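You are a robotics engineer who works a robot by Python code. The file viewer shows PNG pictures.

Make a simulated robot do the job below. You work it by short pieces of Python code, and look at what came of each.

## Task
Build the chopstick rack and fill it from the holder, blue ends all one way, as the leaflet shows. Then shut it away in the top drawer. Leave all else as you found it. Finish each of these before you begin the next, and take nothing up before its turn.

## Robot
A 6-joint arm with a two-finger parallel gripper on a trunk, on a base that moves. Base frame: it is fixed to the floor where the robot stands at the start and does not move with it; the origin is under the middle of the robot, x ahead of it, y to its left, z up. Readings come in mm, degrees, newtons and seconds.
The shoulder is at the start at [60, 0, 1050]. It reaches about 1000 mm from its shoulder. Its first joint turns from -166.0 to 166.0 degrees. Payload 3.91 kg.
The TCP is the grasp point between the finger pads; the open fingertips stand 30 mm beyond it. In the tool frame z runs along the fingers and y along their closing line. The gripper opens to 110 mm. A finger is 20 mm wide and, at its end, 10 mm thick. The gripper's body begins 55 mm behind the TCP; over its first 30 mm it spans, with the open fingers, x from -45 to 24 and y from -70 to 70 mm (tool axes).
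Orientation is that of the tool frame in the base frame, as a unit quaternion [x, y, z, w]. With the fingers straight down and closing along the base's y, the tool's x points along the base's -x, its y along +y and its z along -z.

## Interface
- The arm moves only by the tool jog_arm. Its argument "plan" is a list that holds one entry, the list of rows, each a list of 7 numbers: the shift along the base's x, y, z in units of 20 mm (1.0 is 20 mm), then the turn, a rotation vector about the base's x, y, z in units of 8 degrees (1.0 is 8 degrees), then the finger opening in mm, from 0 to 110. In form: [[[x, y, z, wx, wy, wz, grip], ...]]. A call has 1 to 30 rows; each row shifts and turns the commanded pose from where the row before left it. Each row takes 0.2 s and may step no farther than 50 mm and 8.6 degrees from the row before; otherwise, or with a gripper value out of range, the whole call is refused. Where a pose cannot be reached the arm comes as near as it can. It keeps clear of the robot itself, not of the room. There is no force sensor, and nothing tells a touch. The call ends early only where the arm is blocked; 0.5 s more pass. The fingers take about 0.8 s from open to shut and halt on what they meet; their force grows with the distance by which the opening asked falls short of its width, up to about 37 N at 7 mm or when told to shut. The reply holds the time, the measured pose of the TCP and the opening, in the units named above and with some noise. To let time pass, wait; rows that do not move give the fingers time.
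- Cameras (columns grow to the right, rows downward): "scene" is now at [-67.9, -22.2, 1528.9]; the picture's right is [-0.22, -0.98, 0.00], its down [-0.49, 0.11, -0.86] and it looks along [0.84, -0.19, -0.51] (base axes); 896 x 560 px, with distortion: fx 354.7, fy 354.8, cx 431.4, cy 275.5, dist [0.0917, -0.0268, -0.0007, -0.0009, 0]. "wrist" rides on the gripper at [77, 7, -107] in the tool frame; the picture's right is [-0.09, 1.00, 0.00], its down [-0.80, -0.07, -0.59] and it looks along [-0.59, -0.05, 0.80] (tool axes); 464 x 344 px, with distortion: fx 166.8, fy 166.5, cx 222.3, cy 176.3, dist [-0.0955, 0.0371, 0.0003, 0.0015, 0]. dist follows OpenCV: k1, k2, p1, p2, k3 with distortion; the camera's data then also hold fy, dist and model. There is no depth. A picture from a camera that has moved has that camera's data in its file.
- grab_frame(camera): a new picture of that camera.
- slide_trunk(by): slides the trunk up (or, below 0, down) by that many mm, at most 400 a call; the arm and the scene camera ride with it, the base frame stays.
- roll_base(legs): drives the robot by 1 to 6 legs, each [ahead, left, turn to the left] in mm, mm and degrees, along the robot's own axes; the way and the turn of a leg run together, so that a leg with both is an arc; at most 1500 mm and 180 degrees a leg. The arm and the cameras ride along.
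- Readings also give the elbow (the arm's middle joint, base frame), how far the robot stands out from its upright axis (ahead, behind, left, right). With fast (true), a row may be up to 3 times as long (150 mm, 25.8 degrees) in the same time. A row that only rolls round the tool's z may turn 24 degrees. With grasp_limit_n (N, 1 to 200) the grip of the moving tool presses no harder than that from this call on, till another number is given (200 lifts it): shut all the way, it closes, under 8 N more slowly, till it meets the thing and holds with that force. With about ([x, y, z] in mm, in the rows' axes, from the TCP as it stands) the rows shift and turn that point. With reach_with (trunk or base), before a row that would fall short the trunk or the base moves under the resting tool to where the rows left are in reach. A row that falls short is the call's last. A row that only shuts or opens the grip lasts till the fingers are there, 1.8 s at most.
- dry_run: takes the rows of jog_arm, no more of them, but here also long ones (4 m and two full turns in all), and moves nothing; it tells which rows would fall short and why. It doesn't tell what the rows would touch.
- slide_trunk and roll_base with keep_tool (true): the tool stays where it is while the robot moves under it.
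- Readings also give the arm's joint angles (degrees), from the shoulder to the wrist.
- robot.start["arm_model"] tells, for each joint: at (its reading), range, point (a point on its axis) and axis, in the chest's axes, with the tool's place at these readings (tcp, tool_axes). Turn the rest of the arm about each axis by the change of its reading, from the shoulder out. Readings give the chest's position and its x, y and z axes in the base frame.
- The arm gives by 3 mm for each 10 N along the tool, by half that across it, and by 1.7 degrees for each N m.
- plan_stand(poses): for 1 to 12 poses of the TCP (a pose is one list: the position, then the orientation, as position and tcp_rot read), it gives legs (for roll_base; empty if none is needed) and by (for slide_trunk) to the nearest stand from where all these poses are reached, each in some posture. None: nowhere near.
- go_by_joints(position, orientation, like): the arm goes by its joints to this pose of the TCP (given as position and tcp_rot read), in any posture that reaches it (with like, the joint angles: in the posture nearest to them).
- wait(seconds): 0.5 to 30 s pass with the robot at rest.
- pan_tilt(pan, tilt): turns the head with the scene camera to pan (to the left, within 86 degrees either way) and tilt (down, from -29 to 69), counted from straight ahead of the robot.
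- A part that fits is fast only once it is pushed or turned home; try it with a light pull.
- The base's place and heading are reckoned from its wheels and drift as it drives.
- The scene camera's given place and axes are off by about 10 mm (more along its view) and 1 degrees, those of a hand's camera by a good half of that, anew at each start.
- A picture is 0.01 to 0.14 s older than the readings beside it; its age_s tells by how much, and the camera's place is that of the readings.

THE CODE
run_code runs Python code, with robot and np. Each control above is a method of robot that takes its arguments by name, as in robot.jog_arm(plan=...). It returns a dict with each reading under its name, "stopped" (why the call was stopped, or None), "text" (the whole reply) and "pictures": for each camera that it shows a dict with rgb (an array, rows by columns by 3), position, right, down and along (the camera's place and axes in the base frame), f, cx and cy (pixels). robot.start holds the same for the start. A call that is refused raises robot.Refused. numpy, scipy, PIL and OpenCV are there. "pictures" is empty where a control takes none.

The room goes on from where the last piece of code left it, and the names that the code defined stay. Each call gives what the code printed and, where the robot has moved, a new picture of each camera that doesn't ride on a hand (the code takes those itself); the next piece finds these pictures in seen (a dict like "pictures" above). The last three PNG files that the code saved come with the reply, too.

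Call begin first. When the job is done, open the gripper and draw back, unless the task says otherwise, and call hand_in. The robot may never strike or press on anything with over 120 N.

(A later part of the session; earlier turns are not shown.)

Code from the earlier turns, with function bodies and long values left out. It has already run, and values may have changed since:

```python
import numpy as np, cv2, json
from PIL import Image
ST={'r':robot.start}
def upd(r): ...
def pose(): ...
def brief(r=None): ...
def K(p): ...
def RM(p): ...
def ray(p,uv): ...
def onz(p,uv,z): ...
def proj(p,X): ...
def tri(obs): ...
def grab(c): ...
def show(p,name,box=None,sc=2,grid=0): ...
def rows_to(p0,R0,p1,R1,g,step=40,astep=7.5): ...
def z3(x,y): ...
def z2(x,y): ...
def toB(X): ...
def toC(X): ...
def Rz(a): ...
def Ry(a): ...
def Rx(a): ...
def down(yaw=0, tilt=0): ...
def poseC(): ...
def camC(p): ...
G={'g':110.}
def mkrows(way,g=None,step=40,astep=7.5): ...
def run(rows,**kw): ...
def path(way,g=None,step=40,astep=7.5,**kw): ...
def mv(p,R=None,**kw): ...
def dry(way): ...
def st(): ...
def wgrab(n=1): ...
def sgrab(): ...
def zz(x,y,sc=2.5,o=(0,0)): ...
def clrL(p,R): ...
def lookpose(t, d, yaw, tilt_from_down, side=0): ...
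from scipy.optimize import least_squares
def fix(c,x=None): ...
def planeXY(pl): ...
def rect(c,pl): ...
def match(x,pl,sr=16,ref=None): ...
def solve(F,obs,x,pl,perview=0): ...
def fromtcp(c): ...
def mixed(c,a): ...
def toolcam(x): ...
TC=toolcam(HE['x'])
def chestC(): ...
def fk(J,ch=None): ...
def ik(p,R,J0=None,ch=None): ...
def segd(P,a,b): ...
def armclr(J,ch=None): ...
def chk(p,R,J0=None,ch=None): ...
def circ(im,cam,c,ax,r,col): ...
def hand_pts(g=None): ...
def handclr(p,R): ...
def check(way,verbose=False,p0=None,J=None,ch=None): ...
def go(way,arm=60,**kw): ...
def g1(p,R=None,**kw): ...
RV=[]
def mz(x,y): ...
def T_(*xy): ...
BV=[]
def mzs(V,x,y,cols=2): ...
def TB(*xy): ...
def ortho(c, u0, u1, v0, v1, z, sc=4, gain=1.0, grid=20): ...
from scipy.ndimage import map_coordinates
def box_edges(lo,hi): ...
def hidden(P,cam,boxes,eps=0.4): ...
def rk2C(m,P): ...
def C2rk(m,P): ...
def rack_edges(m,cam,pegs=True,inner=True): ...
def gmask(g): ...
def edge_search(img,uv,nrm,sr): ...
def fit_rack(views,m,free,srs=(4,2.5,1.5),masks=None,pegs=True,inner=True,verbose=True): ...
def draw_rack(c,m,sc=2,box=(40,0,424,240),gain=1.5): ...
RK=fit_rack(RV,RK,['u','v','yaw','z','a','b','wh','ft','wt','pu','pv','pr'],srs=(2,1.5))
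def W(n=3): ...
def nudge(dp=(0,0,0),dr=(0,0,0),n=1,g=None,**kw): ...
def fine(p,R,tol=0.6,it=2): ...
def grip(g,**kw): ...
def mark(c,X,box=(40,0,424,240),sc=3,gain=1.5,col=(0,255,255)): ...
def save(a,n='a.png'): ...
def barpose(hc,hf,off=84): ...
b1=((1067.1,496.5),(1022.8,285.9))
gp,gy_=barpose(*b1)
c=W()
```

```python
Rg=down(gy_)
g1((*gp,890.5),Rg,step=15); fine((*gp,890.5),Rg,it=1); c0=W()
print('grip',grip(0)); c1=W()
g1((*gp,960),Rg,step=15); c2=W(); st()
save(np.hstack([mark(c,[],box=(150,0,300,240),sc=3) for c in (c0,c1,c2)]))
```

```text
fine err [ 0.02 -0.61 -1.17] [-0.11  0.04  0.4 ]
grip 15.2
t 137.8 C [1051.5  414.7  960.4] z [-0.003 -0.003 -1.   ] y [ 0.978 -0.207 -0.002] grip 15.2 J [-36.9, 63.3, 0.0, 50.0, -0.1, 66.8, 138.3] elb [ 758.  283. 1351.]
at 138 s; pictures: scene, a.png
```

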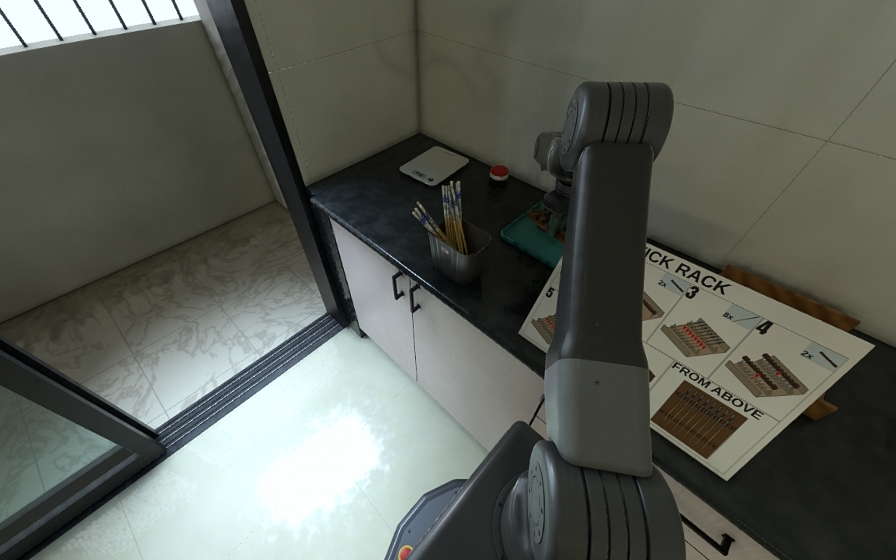

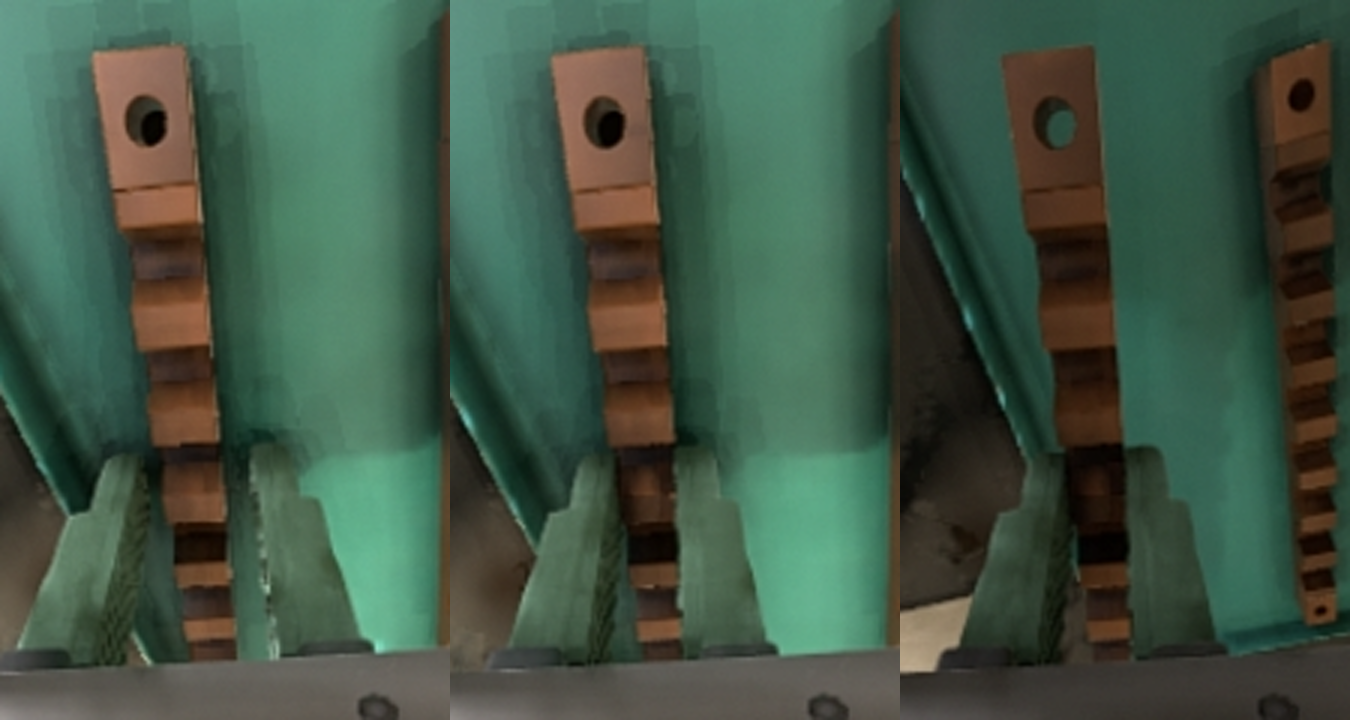

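```python
def tcam(c):
    q=dict(TC); q['rgb']=c['rgb']; return q
def bar_in_hand(c,zt,show_=None):
    q=tcam(c); im=ortho(q,-50,100,-20,20,zt,8,1.0,0).astype(float)   # up=+x, left=+y
    xs=100-(np.arange(im.shape[0])+.5)/8; ys=20-(np.arange(im.shape[1])+.5)/8
    red=(im[...,0]-im[...,1])/(im.sum(-1)+20)
    gray=im.sum(-1)
    # hole: circle fit by radial gradient
    best=(-1,)
    ang=np.linspace(0,2*np.pi,36,endpoint=False)
    def samp(A,x,y): return map_coordinates(A,[(100-x)*8-.5,(20-y)*8-.5],order=1)
    for x0 in np.arange(76,92,0.25):
        for y0 in np.arange(-2.5,2.6,0.25):
            s=np.mean(np.clip(samp(im[...,0],x0+4.2*np.cos(ang),y0+4.2*np.sin(ang))-samp(im[...,0],x0+2.8*np.cos(ang),y0+2.8*np.sin(ang)),-100,100))
            if s>best[0]: best=(s,x0,y0)
    _,x0,y0=best; rr=np.arange(2,5.5,0.05); P=[]
    for a in ang:
        pr=samp(im[...,0],x0+rr*np.cos(a),y0+rr*np.sin(a)); g=np.gradient(pr); g=np.clip(g-0.6*g.max(),0,None); r=(g*rr).sum()/(g.sum()+1e-9); P.append((x0+r*np.cos(a),y0+r*np.sin(a)))
    P=np.array(P); s=least_squares(lambda v:np.hypot(P[:,0]-v[0],P[:,1]-v[1])-v[2],[x0,y0,3.5],loss='cauchy',f_scale=0.15); hx,hy,hr=s.x
    out=[]
    for xc in [hx+7,hx-7,hx-14,hx-36,hx-60,hx-84,hx-108]:
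        pr=im[np.abs(xs-xc)<2].mean(0); g=np.linalg.norm(pr[6:]-pr[:-6],axis=1); yy=ys[3:-3]; e=[]
        for sgn in(1,-1):
            k=np.abs(yy-sgn*8-hy)<2.5; w=np.clip(g[k]-0.6*g[k].max(),0,None); e.append((w*yy[k]).sum()/w.sum())
        out.append((xc,e[0],e[1],(e[0]+e[1])/2,e[0]-e[1]))
    if show_: save(np.clip(np.rot90(im)*2,0,255).astype(np.uint8),show_)
    return np.array([hx,hy,hr]),np.array(out)
zt=c1['tcp'][0][2]-875.8; print(zt)
h,o=bar_in_hand(c1,zt); print(h.round(2)); print(o.round(2))
h,o=bar_in_hand(c2,zt,'b.png'); print(h.round(2)); print(o.round(2))
go([((1080,400,1000),down(-95)),((1120,200,1000),down(-90)),((1196,-40,975),down(-90))]); st()
c=W(); save(draw_rack(c,RK,3))
```

```text
13.49462102657526
[83.83  1.24  3.7 ]
[[ 90.83   9.74  -6.32   1.71  16.06]
 [ 76.83   9.63  -6.66   1.48  16.28]
 [ 69.83   9.54  -6.57   1.49  16.11]
 [ 47.83   9.24  -6.91   1.17  16.15]
 [ 23.83   8.95  -7.07   0.94  16.03]
 [ -0.17   7.8   -7.83  -0.01  15.64]
 [-24.17   7.33  -7.75  -0.21  15.08]]
[83.73  1.42  3.92]
[[ 90.73   9.31  -6.41   1.45  15.72]
 [ 76.73   8.99  -6.57   1.21  15.56]
 [ 69.73   9.05  -6.88   1.08  15.94]
 [ 47.73   8.76  -7.12   0.82  15.88]
 [ 23.73   8.62  -7.48   0.57  16.1 ]
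 [ -0.27   7.81  -8.04  -0.11  15.85]
 [-24.27   7.05  -8.51  -0.73  15.57]]
t 141.8 C [1197.5  -38.4  975. ] z [ 0.01   0.002 -1.   ] y [1.   0.   0.01] grip 15.1 J [2.7, 70.2, 0.0, 32.6, 0.1, 76.5, 86.7] elb [ 856.   46. 1310.]
at 142 s; pictures: scene, b.png, a.png
```

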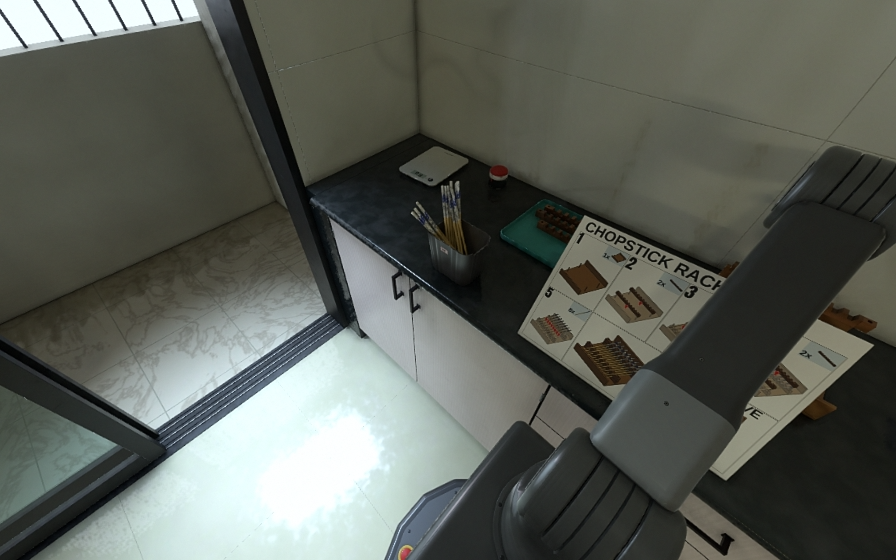

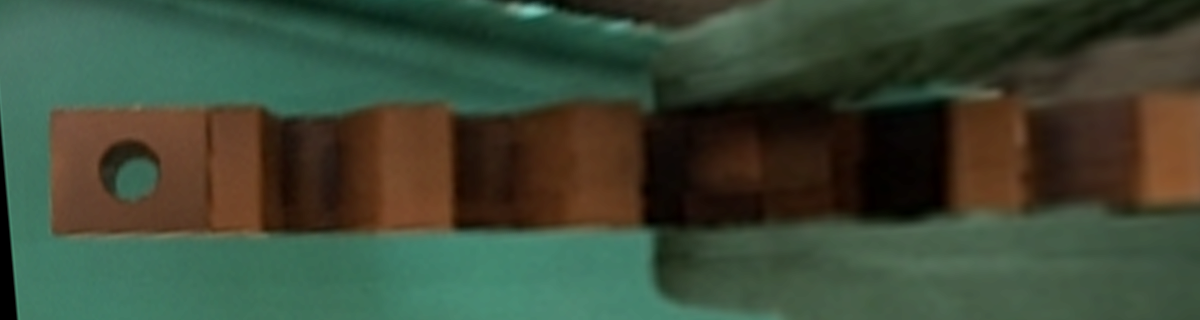

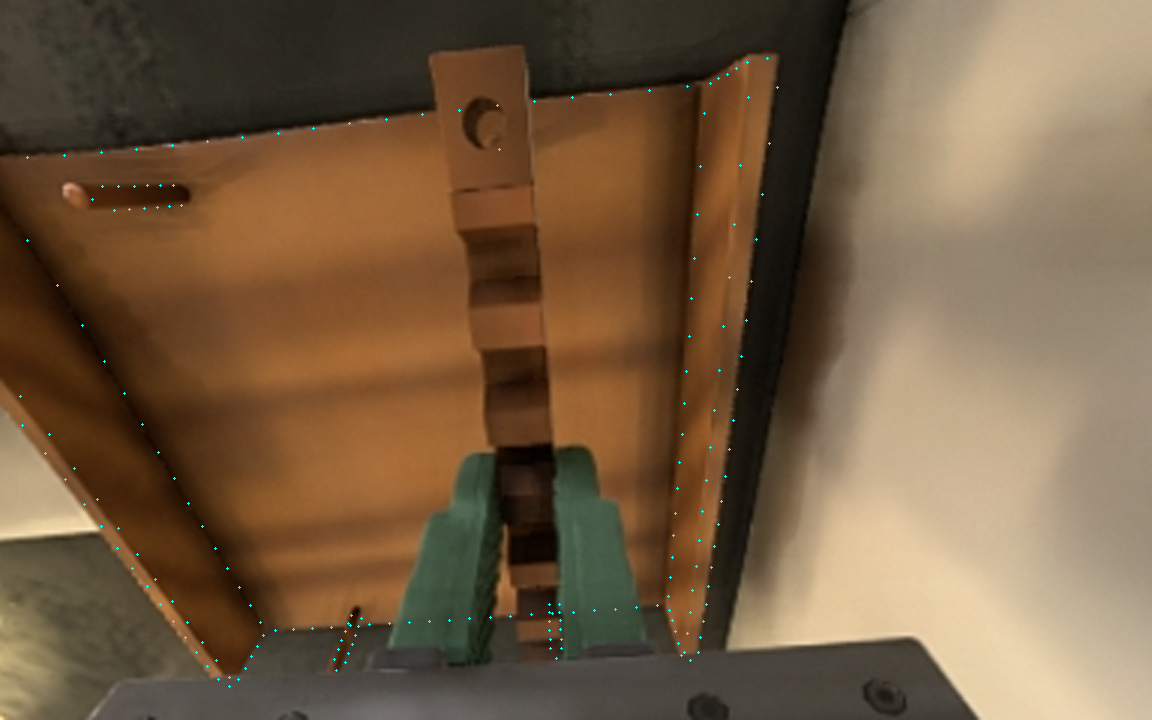

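```python
def barmask(g=15):
    m=gmask(g); P=[(x,y,z) for x in(98,-135) for y in(-11,13) for z in(11,36)]
    cv2.fillConvexPoly(m,cv2.convexHull(proj(TC,P).round().astype(np.int32)),0); return m
c=W(5)
m=fit_rack([c],RK,['u','v','yaw','z'],masks=[barmask()],srs=(2.5,1.5,1.2))
h,o=bar_in_hand(c,zt); print(h.round(2)); print(o.round(2))
save(np.hstack([mark(c,[],box=(50,45,110,85),sc=12,gain=1.8),mark(c,[],box=(175,20,235,60),sc=12,gain=1.8)]))
print(c['tcp'][0],np.degrees((c['tcp'][1]*down(-90).inv()).as_rotvec()))
```

```text
n 124 med 0.1 {'u': 1134.82, 'v': -63.56, 'yaw': -0.06, 'z': 852.75}
[83.84  1.07  3.69]
[[ 90.84   9.77  -6.63   1.57  16.41]
 [ 76.84   8.97  -6.36   1.31  15.33]
 [ 69.84   8.82  -6.93   0.94  15.74]
 [ 47.84   8.66  -7.16   0.75  15.82]
 [ 23.84   8.67  -7.4    0.63  16.06]
 [ -0.16   7.38  -7.62  -0.12  15.  ]
 [-24.16   7.31  -7.85  -0.27  15.16]]
[1196.07187518  -38.39759234  974.61433795] [ 0.09654699 -0.55509758 -0.00853761]
at 142 s; pictures: a.png
```

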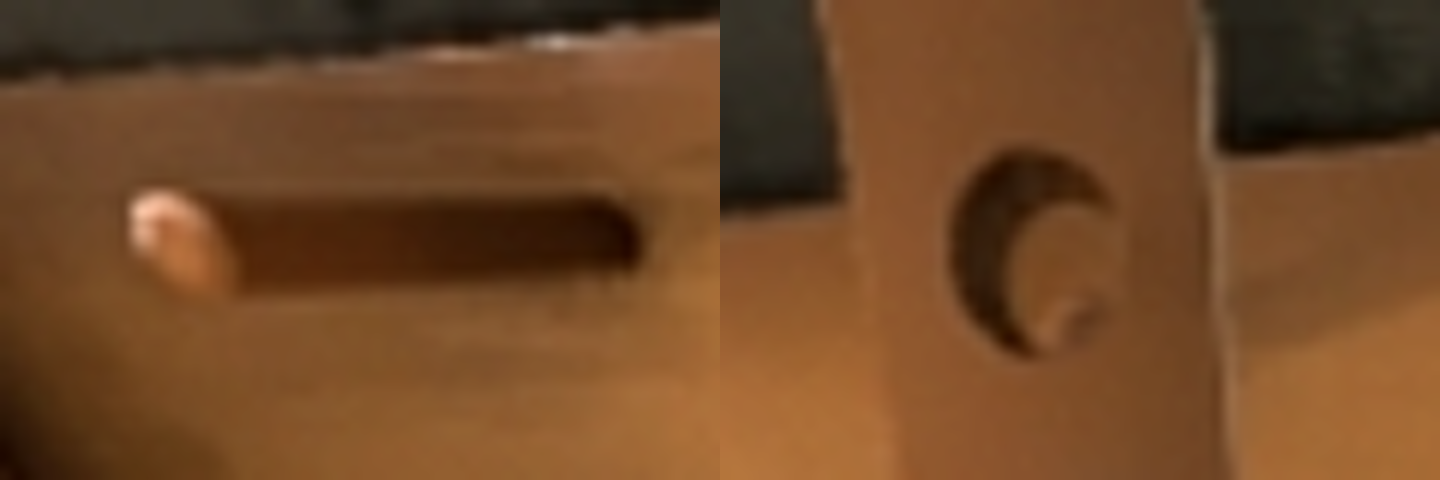

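```python
RK['ph']=51.5
BH=dict(hx=83.8,hy=1.15,sl=0.0125,zt=13.5)
def holes_tool(z): return np.array([(BH['hx'],BH['hy'],z),(BH['hx']-216,BH['hy']-216*BH['sl'],z)])
def measure(su,sv,mk=None,inner=True):
    c=W(4); m=fit_rack([c],RK,['u','v','yaw','z'],masks=[barmask() if mk is None else mk],srs=(3,1.5,1.2),inner=inner)
    p,R=c['tcp']; H=C2rk(m,R.apply(holes_tool(BH['zt']+20))+p)
    tg=np.array([(su*60,sv*108,m['ph']),(su*60,-sv*108,m['ph'])]); e=H-tg
    tl=np.degrees((R*down(-90*sv).inv()).as_rotvec())
    print('near',e[0].round(2),'far',e[1].round(2),'tilt',tl.round(2))
    return c,m,e,tl
def servo(su,sv,h,n=3,mk=None,inner=True,pitch=0):
    for i in range(n+1):
        c,m,e,tl=measure(su,sv,mk,inner)
        dyaw=np.degrees((e[0,0]-e[1,0])/216)*sv   # rotate about z
        w=132/216; ec=e[0]*w+e[1]*(1-w)
        dr=np.array([-np.degrees((e[0,2]-e[1,2])/216)*sv-pitch*sv,-tl[1],dyaw])
        dp=-ec+[0,0,h]
        if (np.abs(e[:,:2]).max()<0.3 and abs(dp[2])<1.0 and np.abs(dr).max()<0.3) or i==n: break
        dp=dp-np.cross(np.radians(dr),[0,0,-33.5])
        nudge(dp,dr,n=max(1,int(np.linalg.norm(dp)/8)+1)); upd(robot.wait(seconds=0.5))
    return c,m,e
def hview(c,m,su,sv):
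    X=[rk2C(m,(su*60+3*np.cos(t),sv*108+3*np.sin(t),m['ph'])) for t in np.linspace(0,6.28,12)]
    return np.hstack([draw_rack(c,m,2),mark(c,X,box=(180,20,225,60),sc=12,gain=1.8)])
c,m,e=servo(1,1,14,n=1)
c,m,e=servo(1,1,5,n=4)
save(hview(c,m,1,1)); st()
```

```text
n 123 med 0.1 {'u': 1134.82, 'v': -63.56, 'yaw': -0.06, 'z': 852.75}
near [ 2.63  1.08 37.02] far [ 0.12  1.08 36.63] tilt [ 0.1  -0.56 -0.01]
n 106 med 0.1 {'u': 1136.2, 'v': -63.87, 'yaw': -0.09, 'z': 852.22}
near [-0.23  0.12 14.37] far [-0.84  0.1  14.3 ] tilt [0.02 0.04 0.47]
n 104 med 0.1 {'u': 1136.2, 'v': -63.87, 'yaw': -0.09, 'z': 852.22}
near [-0.23  0.12 14.37] far [-0.83  0.1  14.31] tilt [0.02 0.04 0.47]
n 90 med 0.09 {'u': 1135.69, 'v': -64.78, 'yaw': 0.02, 'z': 851.7}
near [ 0.19 -0.81  4.91] far [-0.55 -0.82  5.48] tilt [-0.15  0.09  0.54]
n 93 med 0.12 {'u': 1135.25, 'v': -64.61, 'yaw': -0.06, 'z': 852.64}
near [ 0.12 -0.47  3.92] far [ 0.45 -0.48  3.26] tilt [ 0.18 -0.13  0.74]
n 93 med 0.11 {'u': 1135.33, 'v': -63.52, 'yaw': 0.01, 'z': 853.03}
near [0.55 0.33 5.13] far [0.96 0.32 5.67] tilt [-0.14  0.29  0.83]
n 90 med 0.11 {'u': 1135.35, 'v': -64.11, 'yaw': 0.02, 'z': 852.39}
near [-1.17  0.3   5.64] far [-0.86  0.29  4.45] tilt [ 0.32 -0.03  0.81]
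t 147.7 C [1194.4  -40.   943.2] z [-0.001  0.006 -1.   ] y [ 1.     0.015 -0.001] grip 15.1 J [2.8, 72.3, 0.0, 33.4, 0.3, 74.2, 85.7] elb [ 862.   44. 1295.]
at 148 s; pictures: scene, a.png
```

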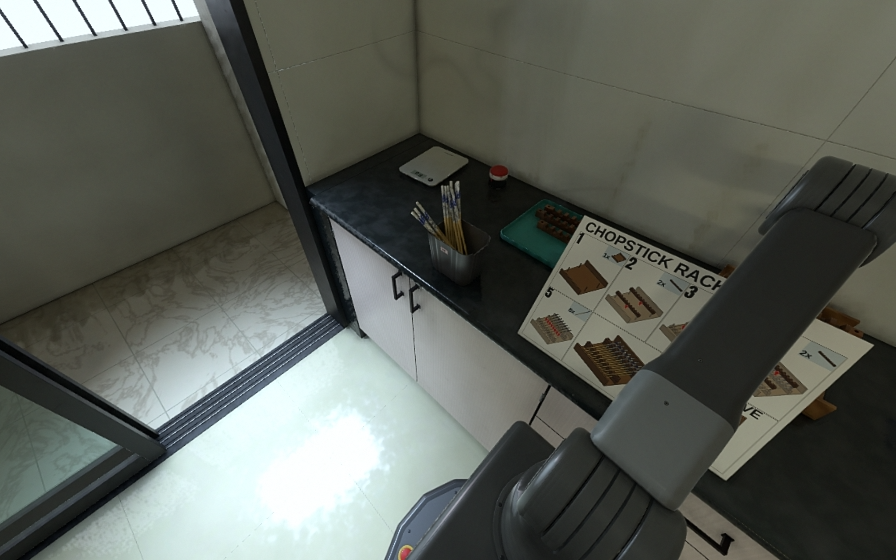

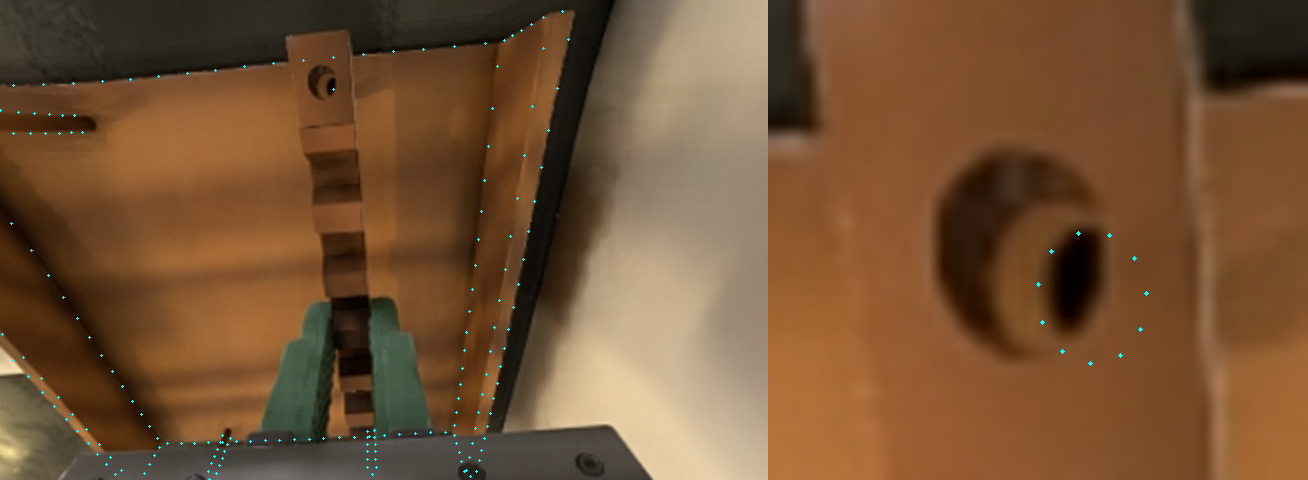

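```python
def rkR(m): return Rz(m['yaw'])*Rx(m.get('rx',0))*Ry(m.get('ry',0))
def rk2C(m,P): return rkR(m).apply(P)+np.array([m['u'],m['v'],m['z']])
def C2rk(m,P): return rkR(m).inv().apply(np.array(P,float)-np.array([m['u'],m['v'],m['z']]))
RK['rx']=0.;RK['ry']=0.
F6=['u','v','yaw','z','rx','ry']
def measure(su,sv,mk=None,inner=True,c=None):
    c=c or W(4); m=fit_rack([c],RK,F6,masks=[barmask() if mk is None else mk],srs=(3,1.5,1.2),inner=inner)
    p,R=c['tcp']; H=C2rk(m,R.apply(holes_tool(BH['zt']+20))+p)
    tg=np.array([(su*60,sv*108,m['ph']),(su*60,-sv*108,m['ph'])]); e=H-tg
    tl=np.degrees((rkR(m).inv()*R*down(-90*sv).inv()).as_rotvec())
    print('  near',e[0].round(2),'far',e[1].round(2),'tilt',tl.round(2))
    return c,m,e,tl
for i in range(2): measure(1,1)
for d in [(0.5,0,0),(0.5,0,0),(0,0,1),(0,0,-1),(0,0,0),(0,0,0)]:
    nudge(d); upd(robot.wait(seconds=0.5)); print(d,poseC()[0].round(2)); c,m,e,tl=measure(1,1)
save(hview(c,m,1,1))
```

```text
n 91 med 0.11 {'u': 1135.15, 'v': -64.12, 'yaw': -0.07, 'z': 852.74, 'rx': -0.26, 'ry': -0.27}
  near [-0.86  0.13  5.51] far [-0.25  0.13  3.33] tilt [0.58 0.23 0.88]
n 90 med 0.11 {'u': 1135.13, 'v': -64.12, 'yaw': -0.07, 'z': 852.75, 'rx': -0.26, 'ry': -0.28}
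  near [-0.84  0.14  5.48] far [-0.21  0.13  3.29] tilt [0.58 0.25 0.88]
(0.5, 0, 0) [1194.3   -40.06  943.2 ]
n 95 med 0.09 {'u': 1135.01, 'v': -64.01, 'yaw': -0.11, 'z': 852.85, 'rx': -0.19, 'ry': -0.43}
  near [-0.71  0.1   5.1 ] far [0.08 0.09 3.21] tilt [0.5  0.41 0.93]
(0.5, 0, 0) [1195.75  -40.18  943.5 ]
n 90 med 0.1 {'u': 1135.14, 'v': -64.44, 'yaw': -0.09, 'z': 853.61, 'rx': -0.23, 'ry': -0.28}
  near [ 0.22 -0.12  5.23] far [ 0.91 -0.13  3.61] tilt [0.43 0.29 0.9 ]
(0, 0, 1) [1195.75  -40.18  943.5 ]
n 91 med 0.1 {'u': 1135.13, 'v': -64.45, 'yaw': -0.09, 'z': 853.67, 'rx': -0.19, 'ry': -0.31}
  near [ 0.27 -0.08  5.09] far [ 0.93 -0.09  3.59] tilt [0.4  0.32 0.89]
(0, 0, -1) [1195.75  -40.18  943.5 ]
n 93 med 0.11 {'u': 1135.12, 'v': -64.46, 'yaw': -0.09, 'z': 853.71, 'rx': -0.23, 'ry': -0.33}
  near [ 0.3  -0.11  5.09] far [ 0.97 -0.12  3.46] tilt [0.43 0.34 0.9 ]
(0, 0, 0) [1195.75  -40.18  943.5 ]
n 89 med 0.1 {'u': 1135.16, 'v': -64.45, 'yaw': -0.08, 'z': 853.65, 'rx': -0.22, 'ry': -0.28}
  near [ 0.21 -0.11  5.18] far [ 0.86 -0.12  3.6 ] tilt [0.42 0.29 0.89]
(0, 0, 0) [1195.75  -40.18  943.5 ]
n 89 med 0.11 {'u': 1135.13, 'v': -64.46, 'yaw': -0.09, 'z': 853.69, 'rx': -0.21, 'ry': -0.32}
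  near [ 0.28 -0.09  5.09] far [ 0.95 -0.1   3.53] tilt [0.41 0.33 0.89]
at 153 s; pictures: scene, a.png
```

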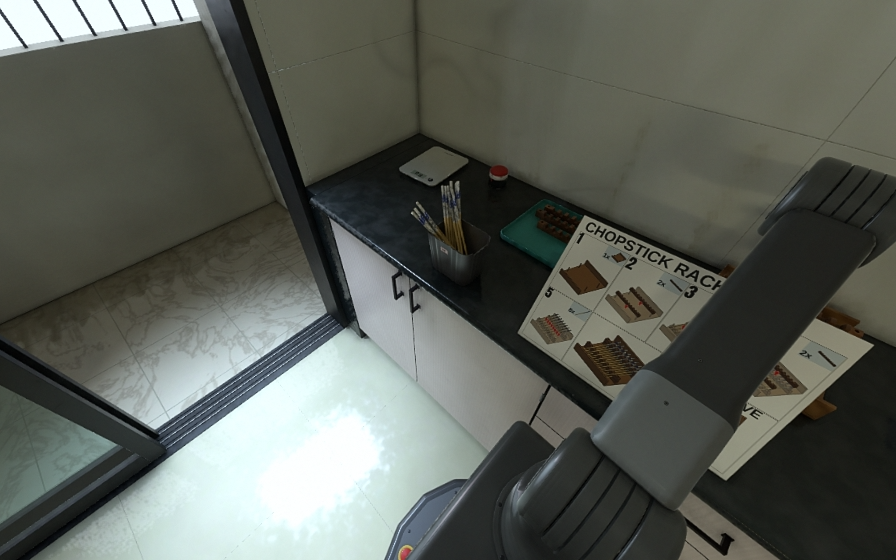

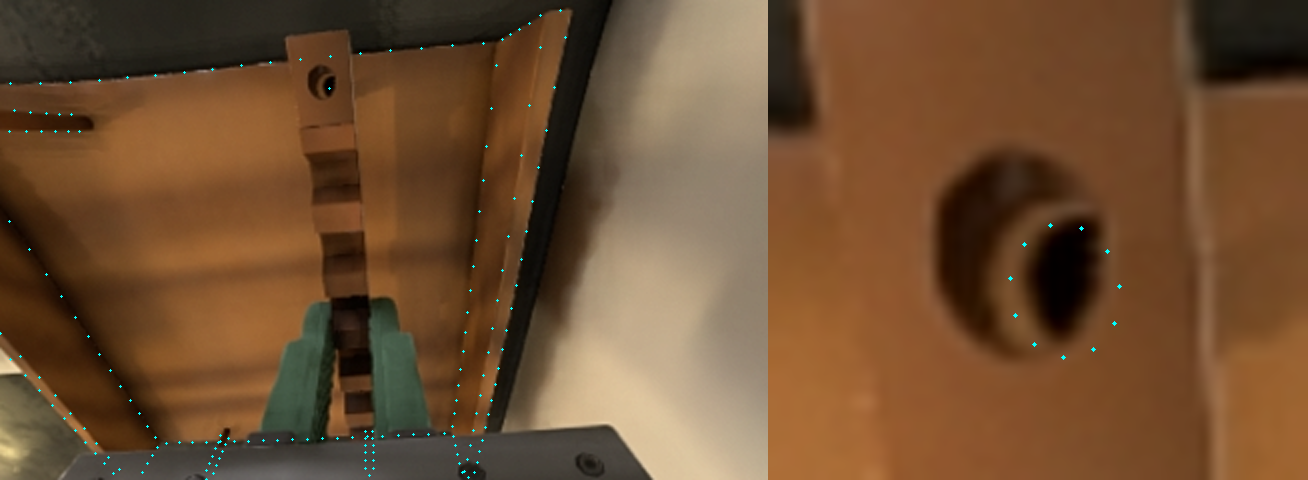

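```python
def rowC(dp=(0,0,0),dr=(0,0,0),g=None):
    return [*map(float,toB(dp)/20),*map(float,toB(dr)/8),float(G['g'] if g is None else g)]
def updown(dp,dr,up=10):
    dp=np.array(dp,float)
    rows=[rowC((dp[0],dp[1],up),dr),rowC(),rowC()]+[rowC((0,0,(dp[2]-up)/4))]*4
    run(rows); upd(robot.wait(seconds=0.5))
def servo(su,sv,h,n=3,mk=None,inner=True,dz=2.0,tol=0.3):
    for i in range(n+1):
        c,m,e,tl=measure(su,sv,mk,inner)
        dyaw=np.degrees((e[0,0]-e[1,0])/216)*sv
        w=132/216; ec=e[0]*w+e[1]*(1-w)
        dr=np.array([-np.degrees((e[0,2]-e[1,2]+dz)/216)*sv,-tl[1],dyaw])
        dr[:2]*=(np.abs(dr[:2])>0.3)*0.8
        dp=-ec+[0,0,h]
        if (np.abs(e[:,:2]).max()<tol and abs(dp[2])<1.5 and np.abs(dr).max()<0.35) or i==n: break
        dp=dp-np.cross(np.radians(dr),[0,0,-33.5])
        updown(dp,dr)
    return c,m,e
c,m,e=servo(1,1,4,n=5)
save(hview(c,m,1,1)); st()
```

```text
n 90 med 0.11 {'u': 1135.12, 'v': -64.46, 'yaw': -0.09, 'z': 853.69, 'rx': -0.2, 'ry': -0.32}
  near [ 0.29 -0.08  5.05] far [ 0.96 -0.09  3.54] tilt [0.4  0.33 0.89]
n 92 med 0.1 {'u': 1135.32, 'v': -64.45, 'yaw': -0.08, 'z': 853.47, 'rx': -0.2, 'ry': -0.22}
  near [-0.53  1.46  5.21] far [-0.74  1.45  5.63] tilt [-0.11 -0.01  0.66]
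n 93 med 0.1 {'u': 1134.31, 'v': -65.17, 'yaw': -0.18, 'z': 853.99, 'rx': -0.34, 'ry': -0.5}
  near [ 0.78 -0.7   3.82] far [-0.22 -0.71  4.73] tilt [-0.24  0.14  0.45]
n 92 med 0.11 {'u': 1135.64, 'v': -65.01, 'yaw': -0.08, 'z': 853.84, 'rx': -0.33, 'ry': -0.71}
  near [-0.4   0.19  3.3 ] far [0.05 0.17 3.7 ] tilt [-0.1   0.55  0.83]
n 92 med 0.1 {'u': 1135.25, 'v': -64.81, 'yaw': -0.12, 'z': 852.97, 'rx': -0.24, 'ry': -0.56}
  near [-0.61 -0.29  3.52] far [ 0.51 -0.3   4.65] tilt [-0.3  -0.29  1.01]
n 92 med 0.1 {'u': 1134.77, 'v': -64.54, 'yaw': -0.17, 'z': 852.99, 'rx': -0.21, 'ry': -0.45}
  near [0.62 0.29 3.17] far [-0.99  0.29  5.31] tilt [-0.57 -0.57  0.29]
t 163.9 C [1194.   -39.2  942.7] z [ 0.017 -0.014 -1.   ] y [1.    0.003 0.017] grip 15.1 J [2.5, 71.7, 0.0, 34.9, -0.8, 72.2, 87.0] elb [ 864.   47. 1301.]
at 164 s; pictures: scene, a.png
```

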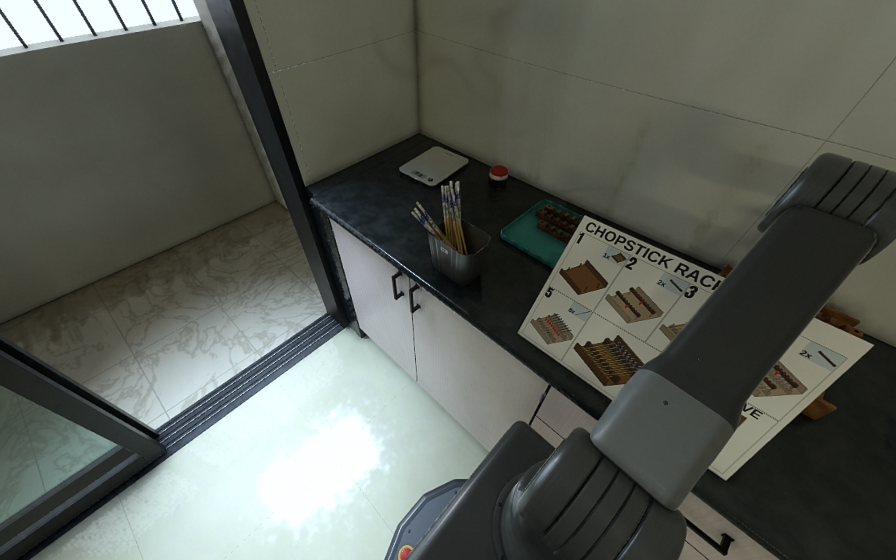

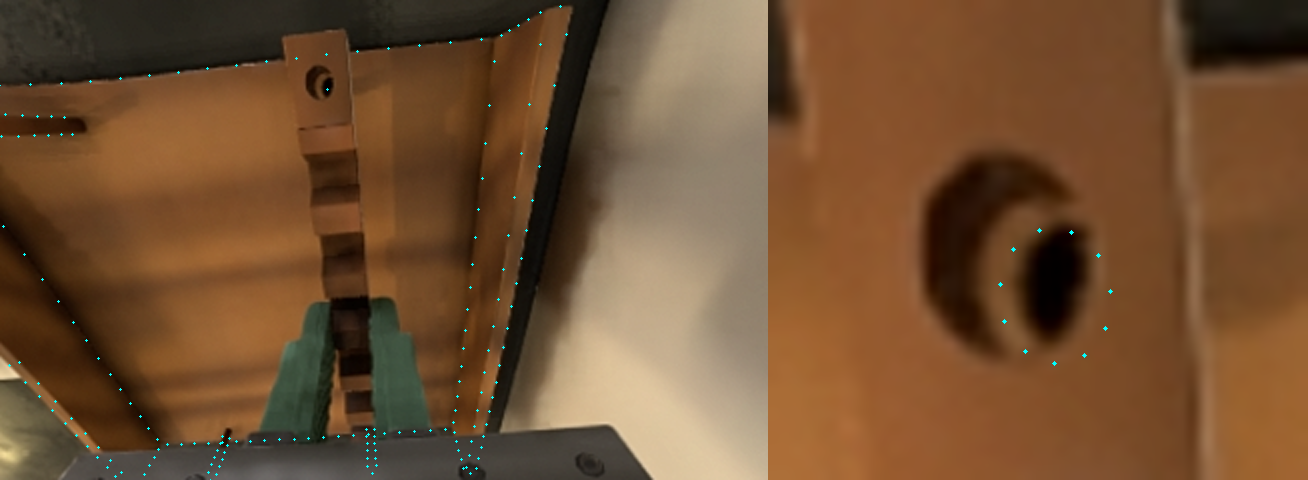

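```python
c=W(6); h,o=bar_in_hand(c,zt,'b.png'); print(h.round(2)); print(o.round(2))
measure(1,1,c=c)
upd(robot.wait(seconds=3)); c=W(6); h,o=bar_in_hand(c,zt); print(h.round(2)); print(o.round(2))
nudge((0,0,12),n=2); upd(robot.wait(seconds=1)); c=W(6); h,o=bar_in_hand(c,zt,'a.png'); print(h.round(2)); print(o.round(2))
```

```text
[83.77  0.33  3.71]
[[ 90.77   9.06  -7.64   0.71  16.69]
 [ 76.77   8.35  -7.19   0.58  15.54]
 [ 69.77   8.3   -7.71   0.3   16.01]
 [ 47.77   7.87  -7.69   0.09  15.56]
 [ 23.77   8.59  -7.72   0.44  16.31]
 [ -0.23   7.28  -7.77  -0.25  15.05]
 [-24.23   6.78  -7.77  -0.5   14.55]]
n 91 med 0.1 {'u': 1134.77, 'v': -64.54, 'yaw': -0.17, 'z': 853.0, 'rx': -0.21, 'ry': -0.46}
  near [0.62 0.29 3.16] far [-0.98  0.29  5.29] tilt [-0.57 -0.57  0.29]
[83.76  0.38  3.7 ]
[[ 90.76   9.13  -7.55   0.79  16.68]
 [ 76.76   8.41  -7.2    0.6   15.61]
 [ 69.76   8.07  -7.71   0.18  15.79]
 [ 47.76   7.94  -7.7    0.12  15.64]
 [ 23.76   8.62  -7.73   0.45  16.35]
 [ -0.24   7.29  -7.73  -0.22  15.02]
 [-24.24   6.66  -7.8   -0.57  14.46]]
[83.71  0.46  3.8 ]
[[ 90.71   9.11  -7.61   0.75  16.71]
 [ 76.71   8.37  -7.2    0.58  15.58]
 [ 69.71   8.19  -7.69   0.25  15.88]
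 [ 47.71   8.47  -7.69   0.39  16.16]
 [ 23.71   8.59  -7.72   0.44  16.31]
 [ -0.29   7.28  -7.65  -0.19  14.93]
 [-24.29   6.67  -7.75  -0.54  14.42]]
at 169 s; pictures: scene, b.png, a.png
```

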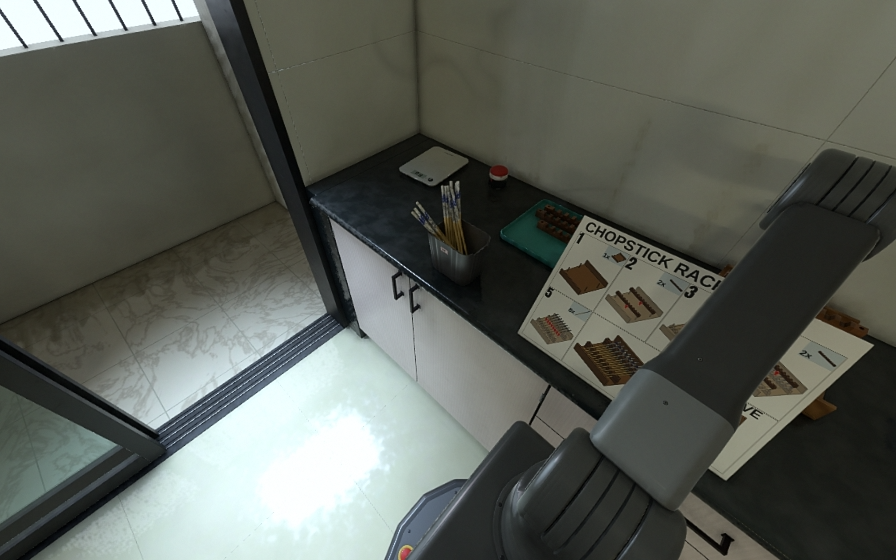

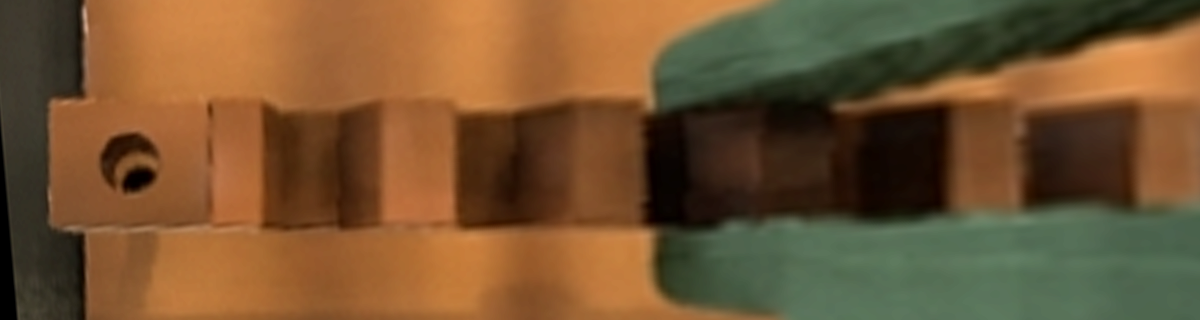

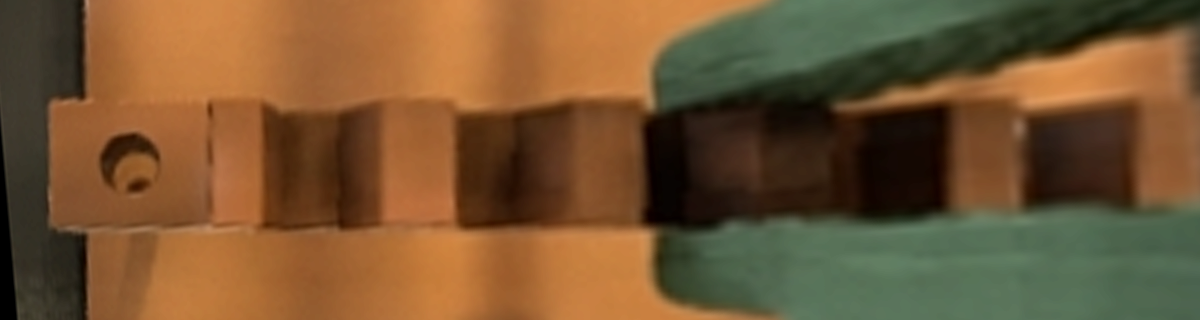

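```python
BH['y0']=0.25
def measure(su,sv,mk=None,inner=True,c=None):
    c=c or W(4); m=fit_rack([c],RK,F6,masks=[barmask() if mk is None else mk],srs=(3,1.5,1.2),inner=inner,verbose=False)
    h,o=bar_in_hand(c,BH['zt']); BH['hx']=h[0]; BH['hy']=h[1]; BH['sl']=(h[1]-BH['y0'])/h[0]
    p,R=c['tcp']; H=C2rk(m,R.apply(holes_tool(BH['zt']+20))+p)
    tg=np.array([(su*60,sv*108,m['ph']),(su*60,-sv*108,m['ph'])]); e=H-tg
    tl=np.degrees((rkR(m).inv()*R*down(-90*sv).inv()).as_rotvec())
    print('hole',h.round(2),'near',e[0].round(2),'far',e[1].round(2),'tilt',tl.round(2),'rack',np.round([m[k] for k in F6],2))
    return c,m,e,tl
def servo(su,sv,h,n=3,mk=None,inner=True,dz=2.0,tol=0.4):
    for i in range(n+1):
        c,m,e,tl=measure(su,sv,mk,inner)
        dyaw=np.degrees((e[0,0]-e[1,0])/216)*sv
        w=132/216; ec=e[0]*w+e[1]*(1-w)
        dr=np.array([-np.degrees((e[0,2]-e[1,2]+dz)/216)*sv,-tl[1],dyaw])
        dr[:2]*=(np.abs(dr[:2])>0.5)*0.7
        dp=-ec+[0,0,h]
        if (np.abs(e[:,:2]).max()<tol and abs(dp[2])<1.5 and np.abs(dr).max()<0.5) or i==n: break
        k=0.9 if np.abs(e[:,:2]).max()>1.5 else 0.55
        dp[:2]*=k; dr[2]*=k
        dp=dp-np.cross(np.radians(dr),[0,0,-33.5])
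        updown(dp,dr,up=8)
    return c,m,e
c,m,e=servo(1,1,4,n=7)
save(hview(c,m,1,1)); st()
```

```text
hole [83.71  0.45  3.79] near [-1.61 -0.07 13.62] far [-0.54 -0.02 18.15] tilt [-1.2  -0.64  0.43] rack [1135.63  -64.19   -0.04  852.34   -0.     -0.15]
hole [83.8   0.36  3.69] near [-0.04 -0.68  2.91] far [ 1.03 -0.67  5.17] tilt [-0.6  -0.05  0.36] rack [1135.56  -63.73   -0.1   853.32   -0.11   -0.33]
hole [83.75  0.33  3.71] near [0.24 0.24 2.99] far [0.47 0.27 6.31] tilt [-0.88 -0.07  0.12] rack [1134.83  -64.13   -0.09  852.45   -0.09   -0.2 ]
hole [83.75  0.31  3.68] near [ 1.22 -0.28  2.51] far [ 1.   -0.27  4.88] tilt [-0.63  0.09 -0.02] rack [1135.25  -64.79   -0.03  853.02   -0.16   -0.35]
hole [83.72  0.33  3.73] near [ 0.17 -0.79  3.22] far [ 0.4  -0.77  6.21] tilt [-0.79  0.22  0.12] rack [1135.69  -64.11   -0.1   853.75   -0.16   -0.6 ]
hole [83.73  0.33  3.72] near [0.17 0.33 3.  ] far [0.65 0.35 5.99] tilt [-0.79  0.21  0.18] rack [1134.43  -65.04   -0.08  852.95   -0.18   -0.6 ]
hole [83.72  0.34  3.74] near [-0.32 -0.25  3.35] far [-0.16 -0.23  6.13] tilt [-0.74  0.39  0.1 ] rack [1133.66  -63.53   -0.21  853.19   -0.24   -0.68]
t 181.8 C [1193.2  -39.1  943.3] z [ 0.004 -0.017 -1.   ] y [ 1.    -0.002  0.005] grip 15.1 J [2.4, 71.9, 0.0, 34.4, -1.1, 73.2, 87.3] elb [ 862.   46. 1300.]
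at 182 s; pictures: scene, a.png
```

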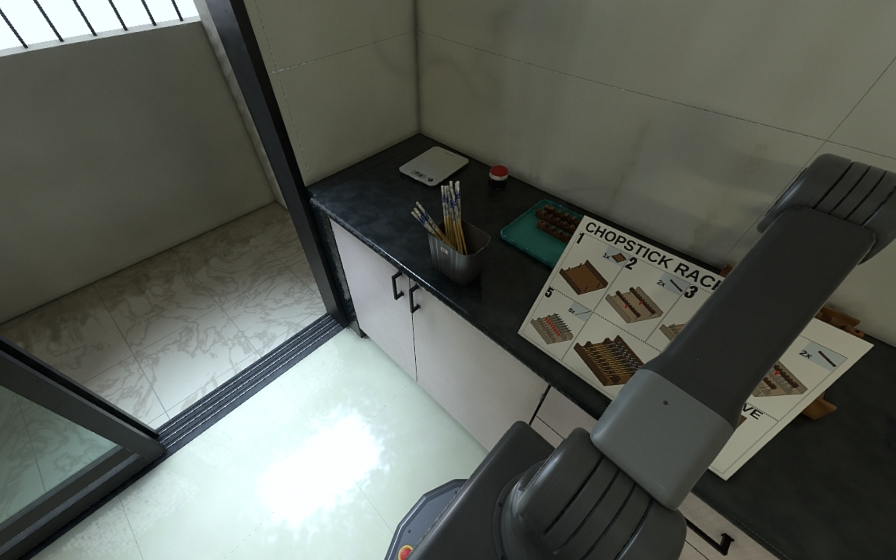

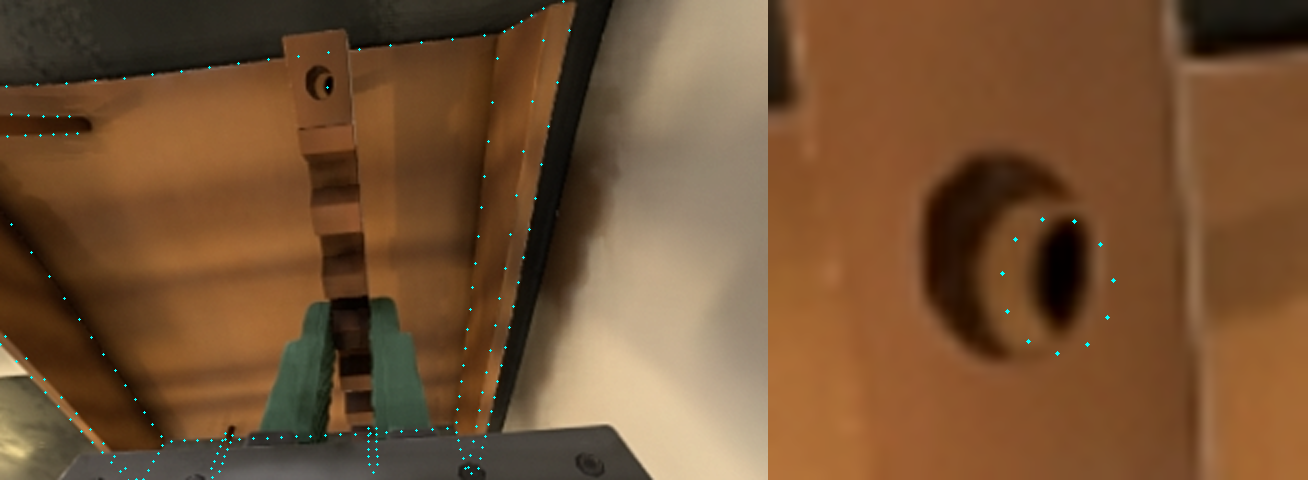

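```python
def hzoom(c,m,su,sv,box=(180,22,225,62),sc=10,gain=2.0):
    X=[rk2C(m,(su*60+3*np.cos(t),sv*108+3*np.sin(t),m['ph'])) for t in np.linspace(0,6.28,13)]
    return mark(c,X,box=box,sc=sc,gain=gain)
Z=[];PV=[]
for d in (1.3,1.3,-16):
    updown((d,0,0),(0,0,0),up=8); c,m,e,tl=measure(1,1); PV.append(c); Z.append(hzoom(c,m,1,1,box=(180,22,225,62) if d>0 else (200,22,245,62)))
save(np.hstack(Z)); save(draw_rack(c,m,3.5),'b.png')
```

```text
hole [83.77  0.3   3.69] near [ 1.69 -0.02  3.21] far [ 1.65 -0.01  5.08] tilt [-0.5   0.43  0.02] rack [1134.49  -64.34   -0.17  853.42   -0.25   -0.71]
hole [83.76  0.25  3.66] near [ 2.05 -0.17  3.62] far [ 1.97 -0.16  5.71] tilt [-0.55  0.04 -0.02] rack [1135.72  -64.67   -0.01  853.54   -0.16   -0.32]
hole [83.65  0.44  3.86] near [-11.71  -0.03   1.43] far [-11.1   -0.03   3.14] tilt [-0.45  1.18  0.28] rack [1133.21  -64.85   -0.39  854.49   -0.3    -1.46]
at 189 s; pictures: scene, a.png, b.png
```

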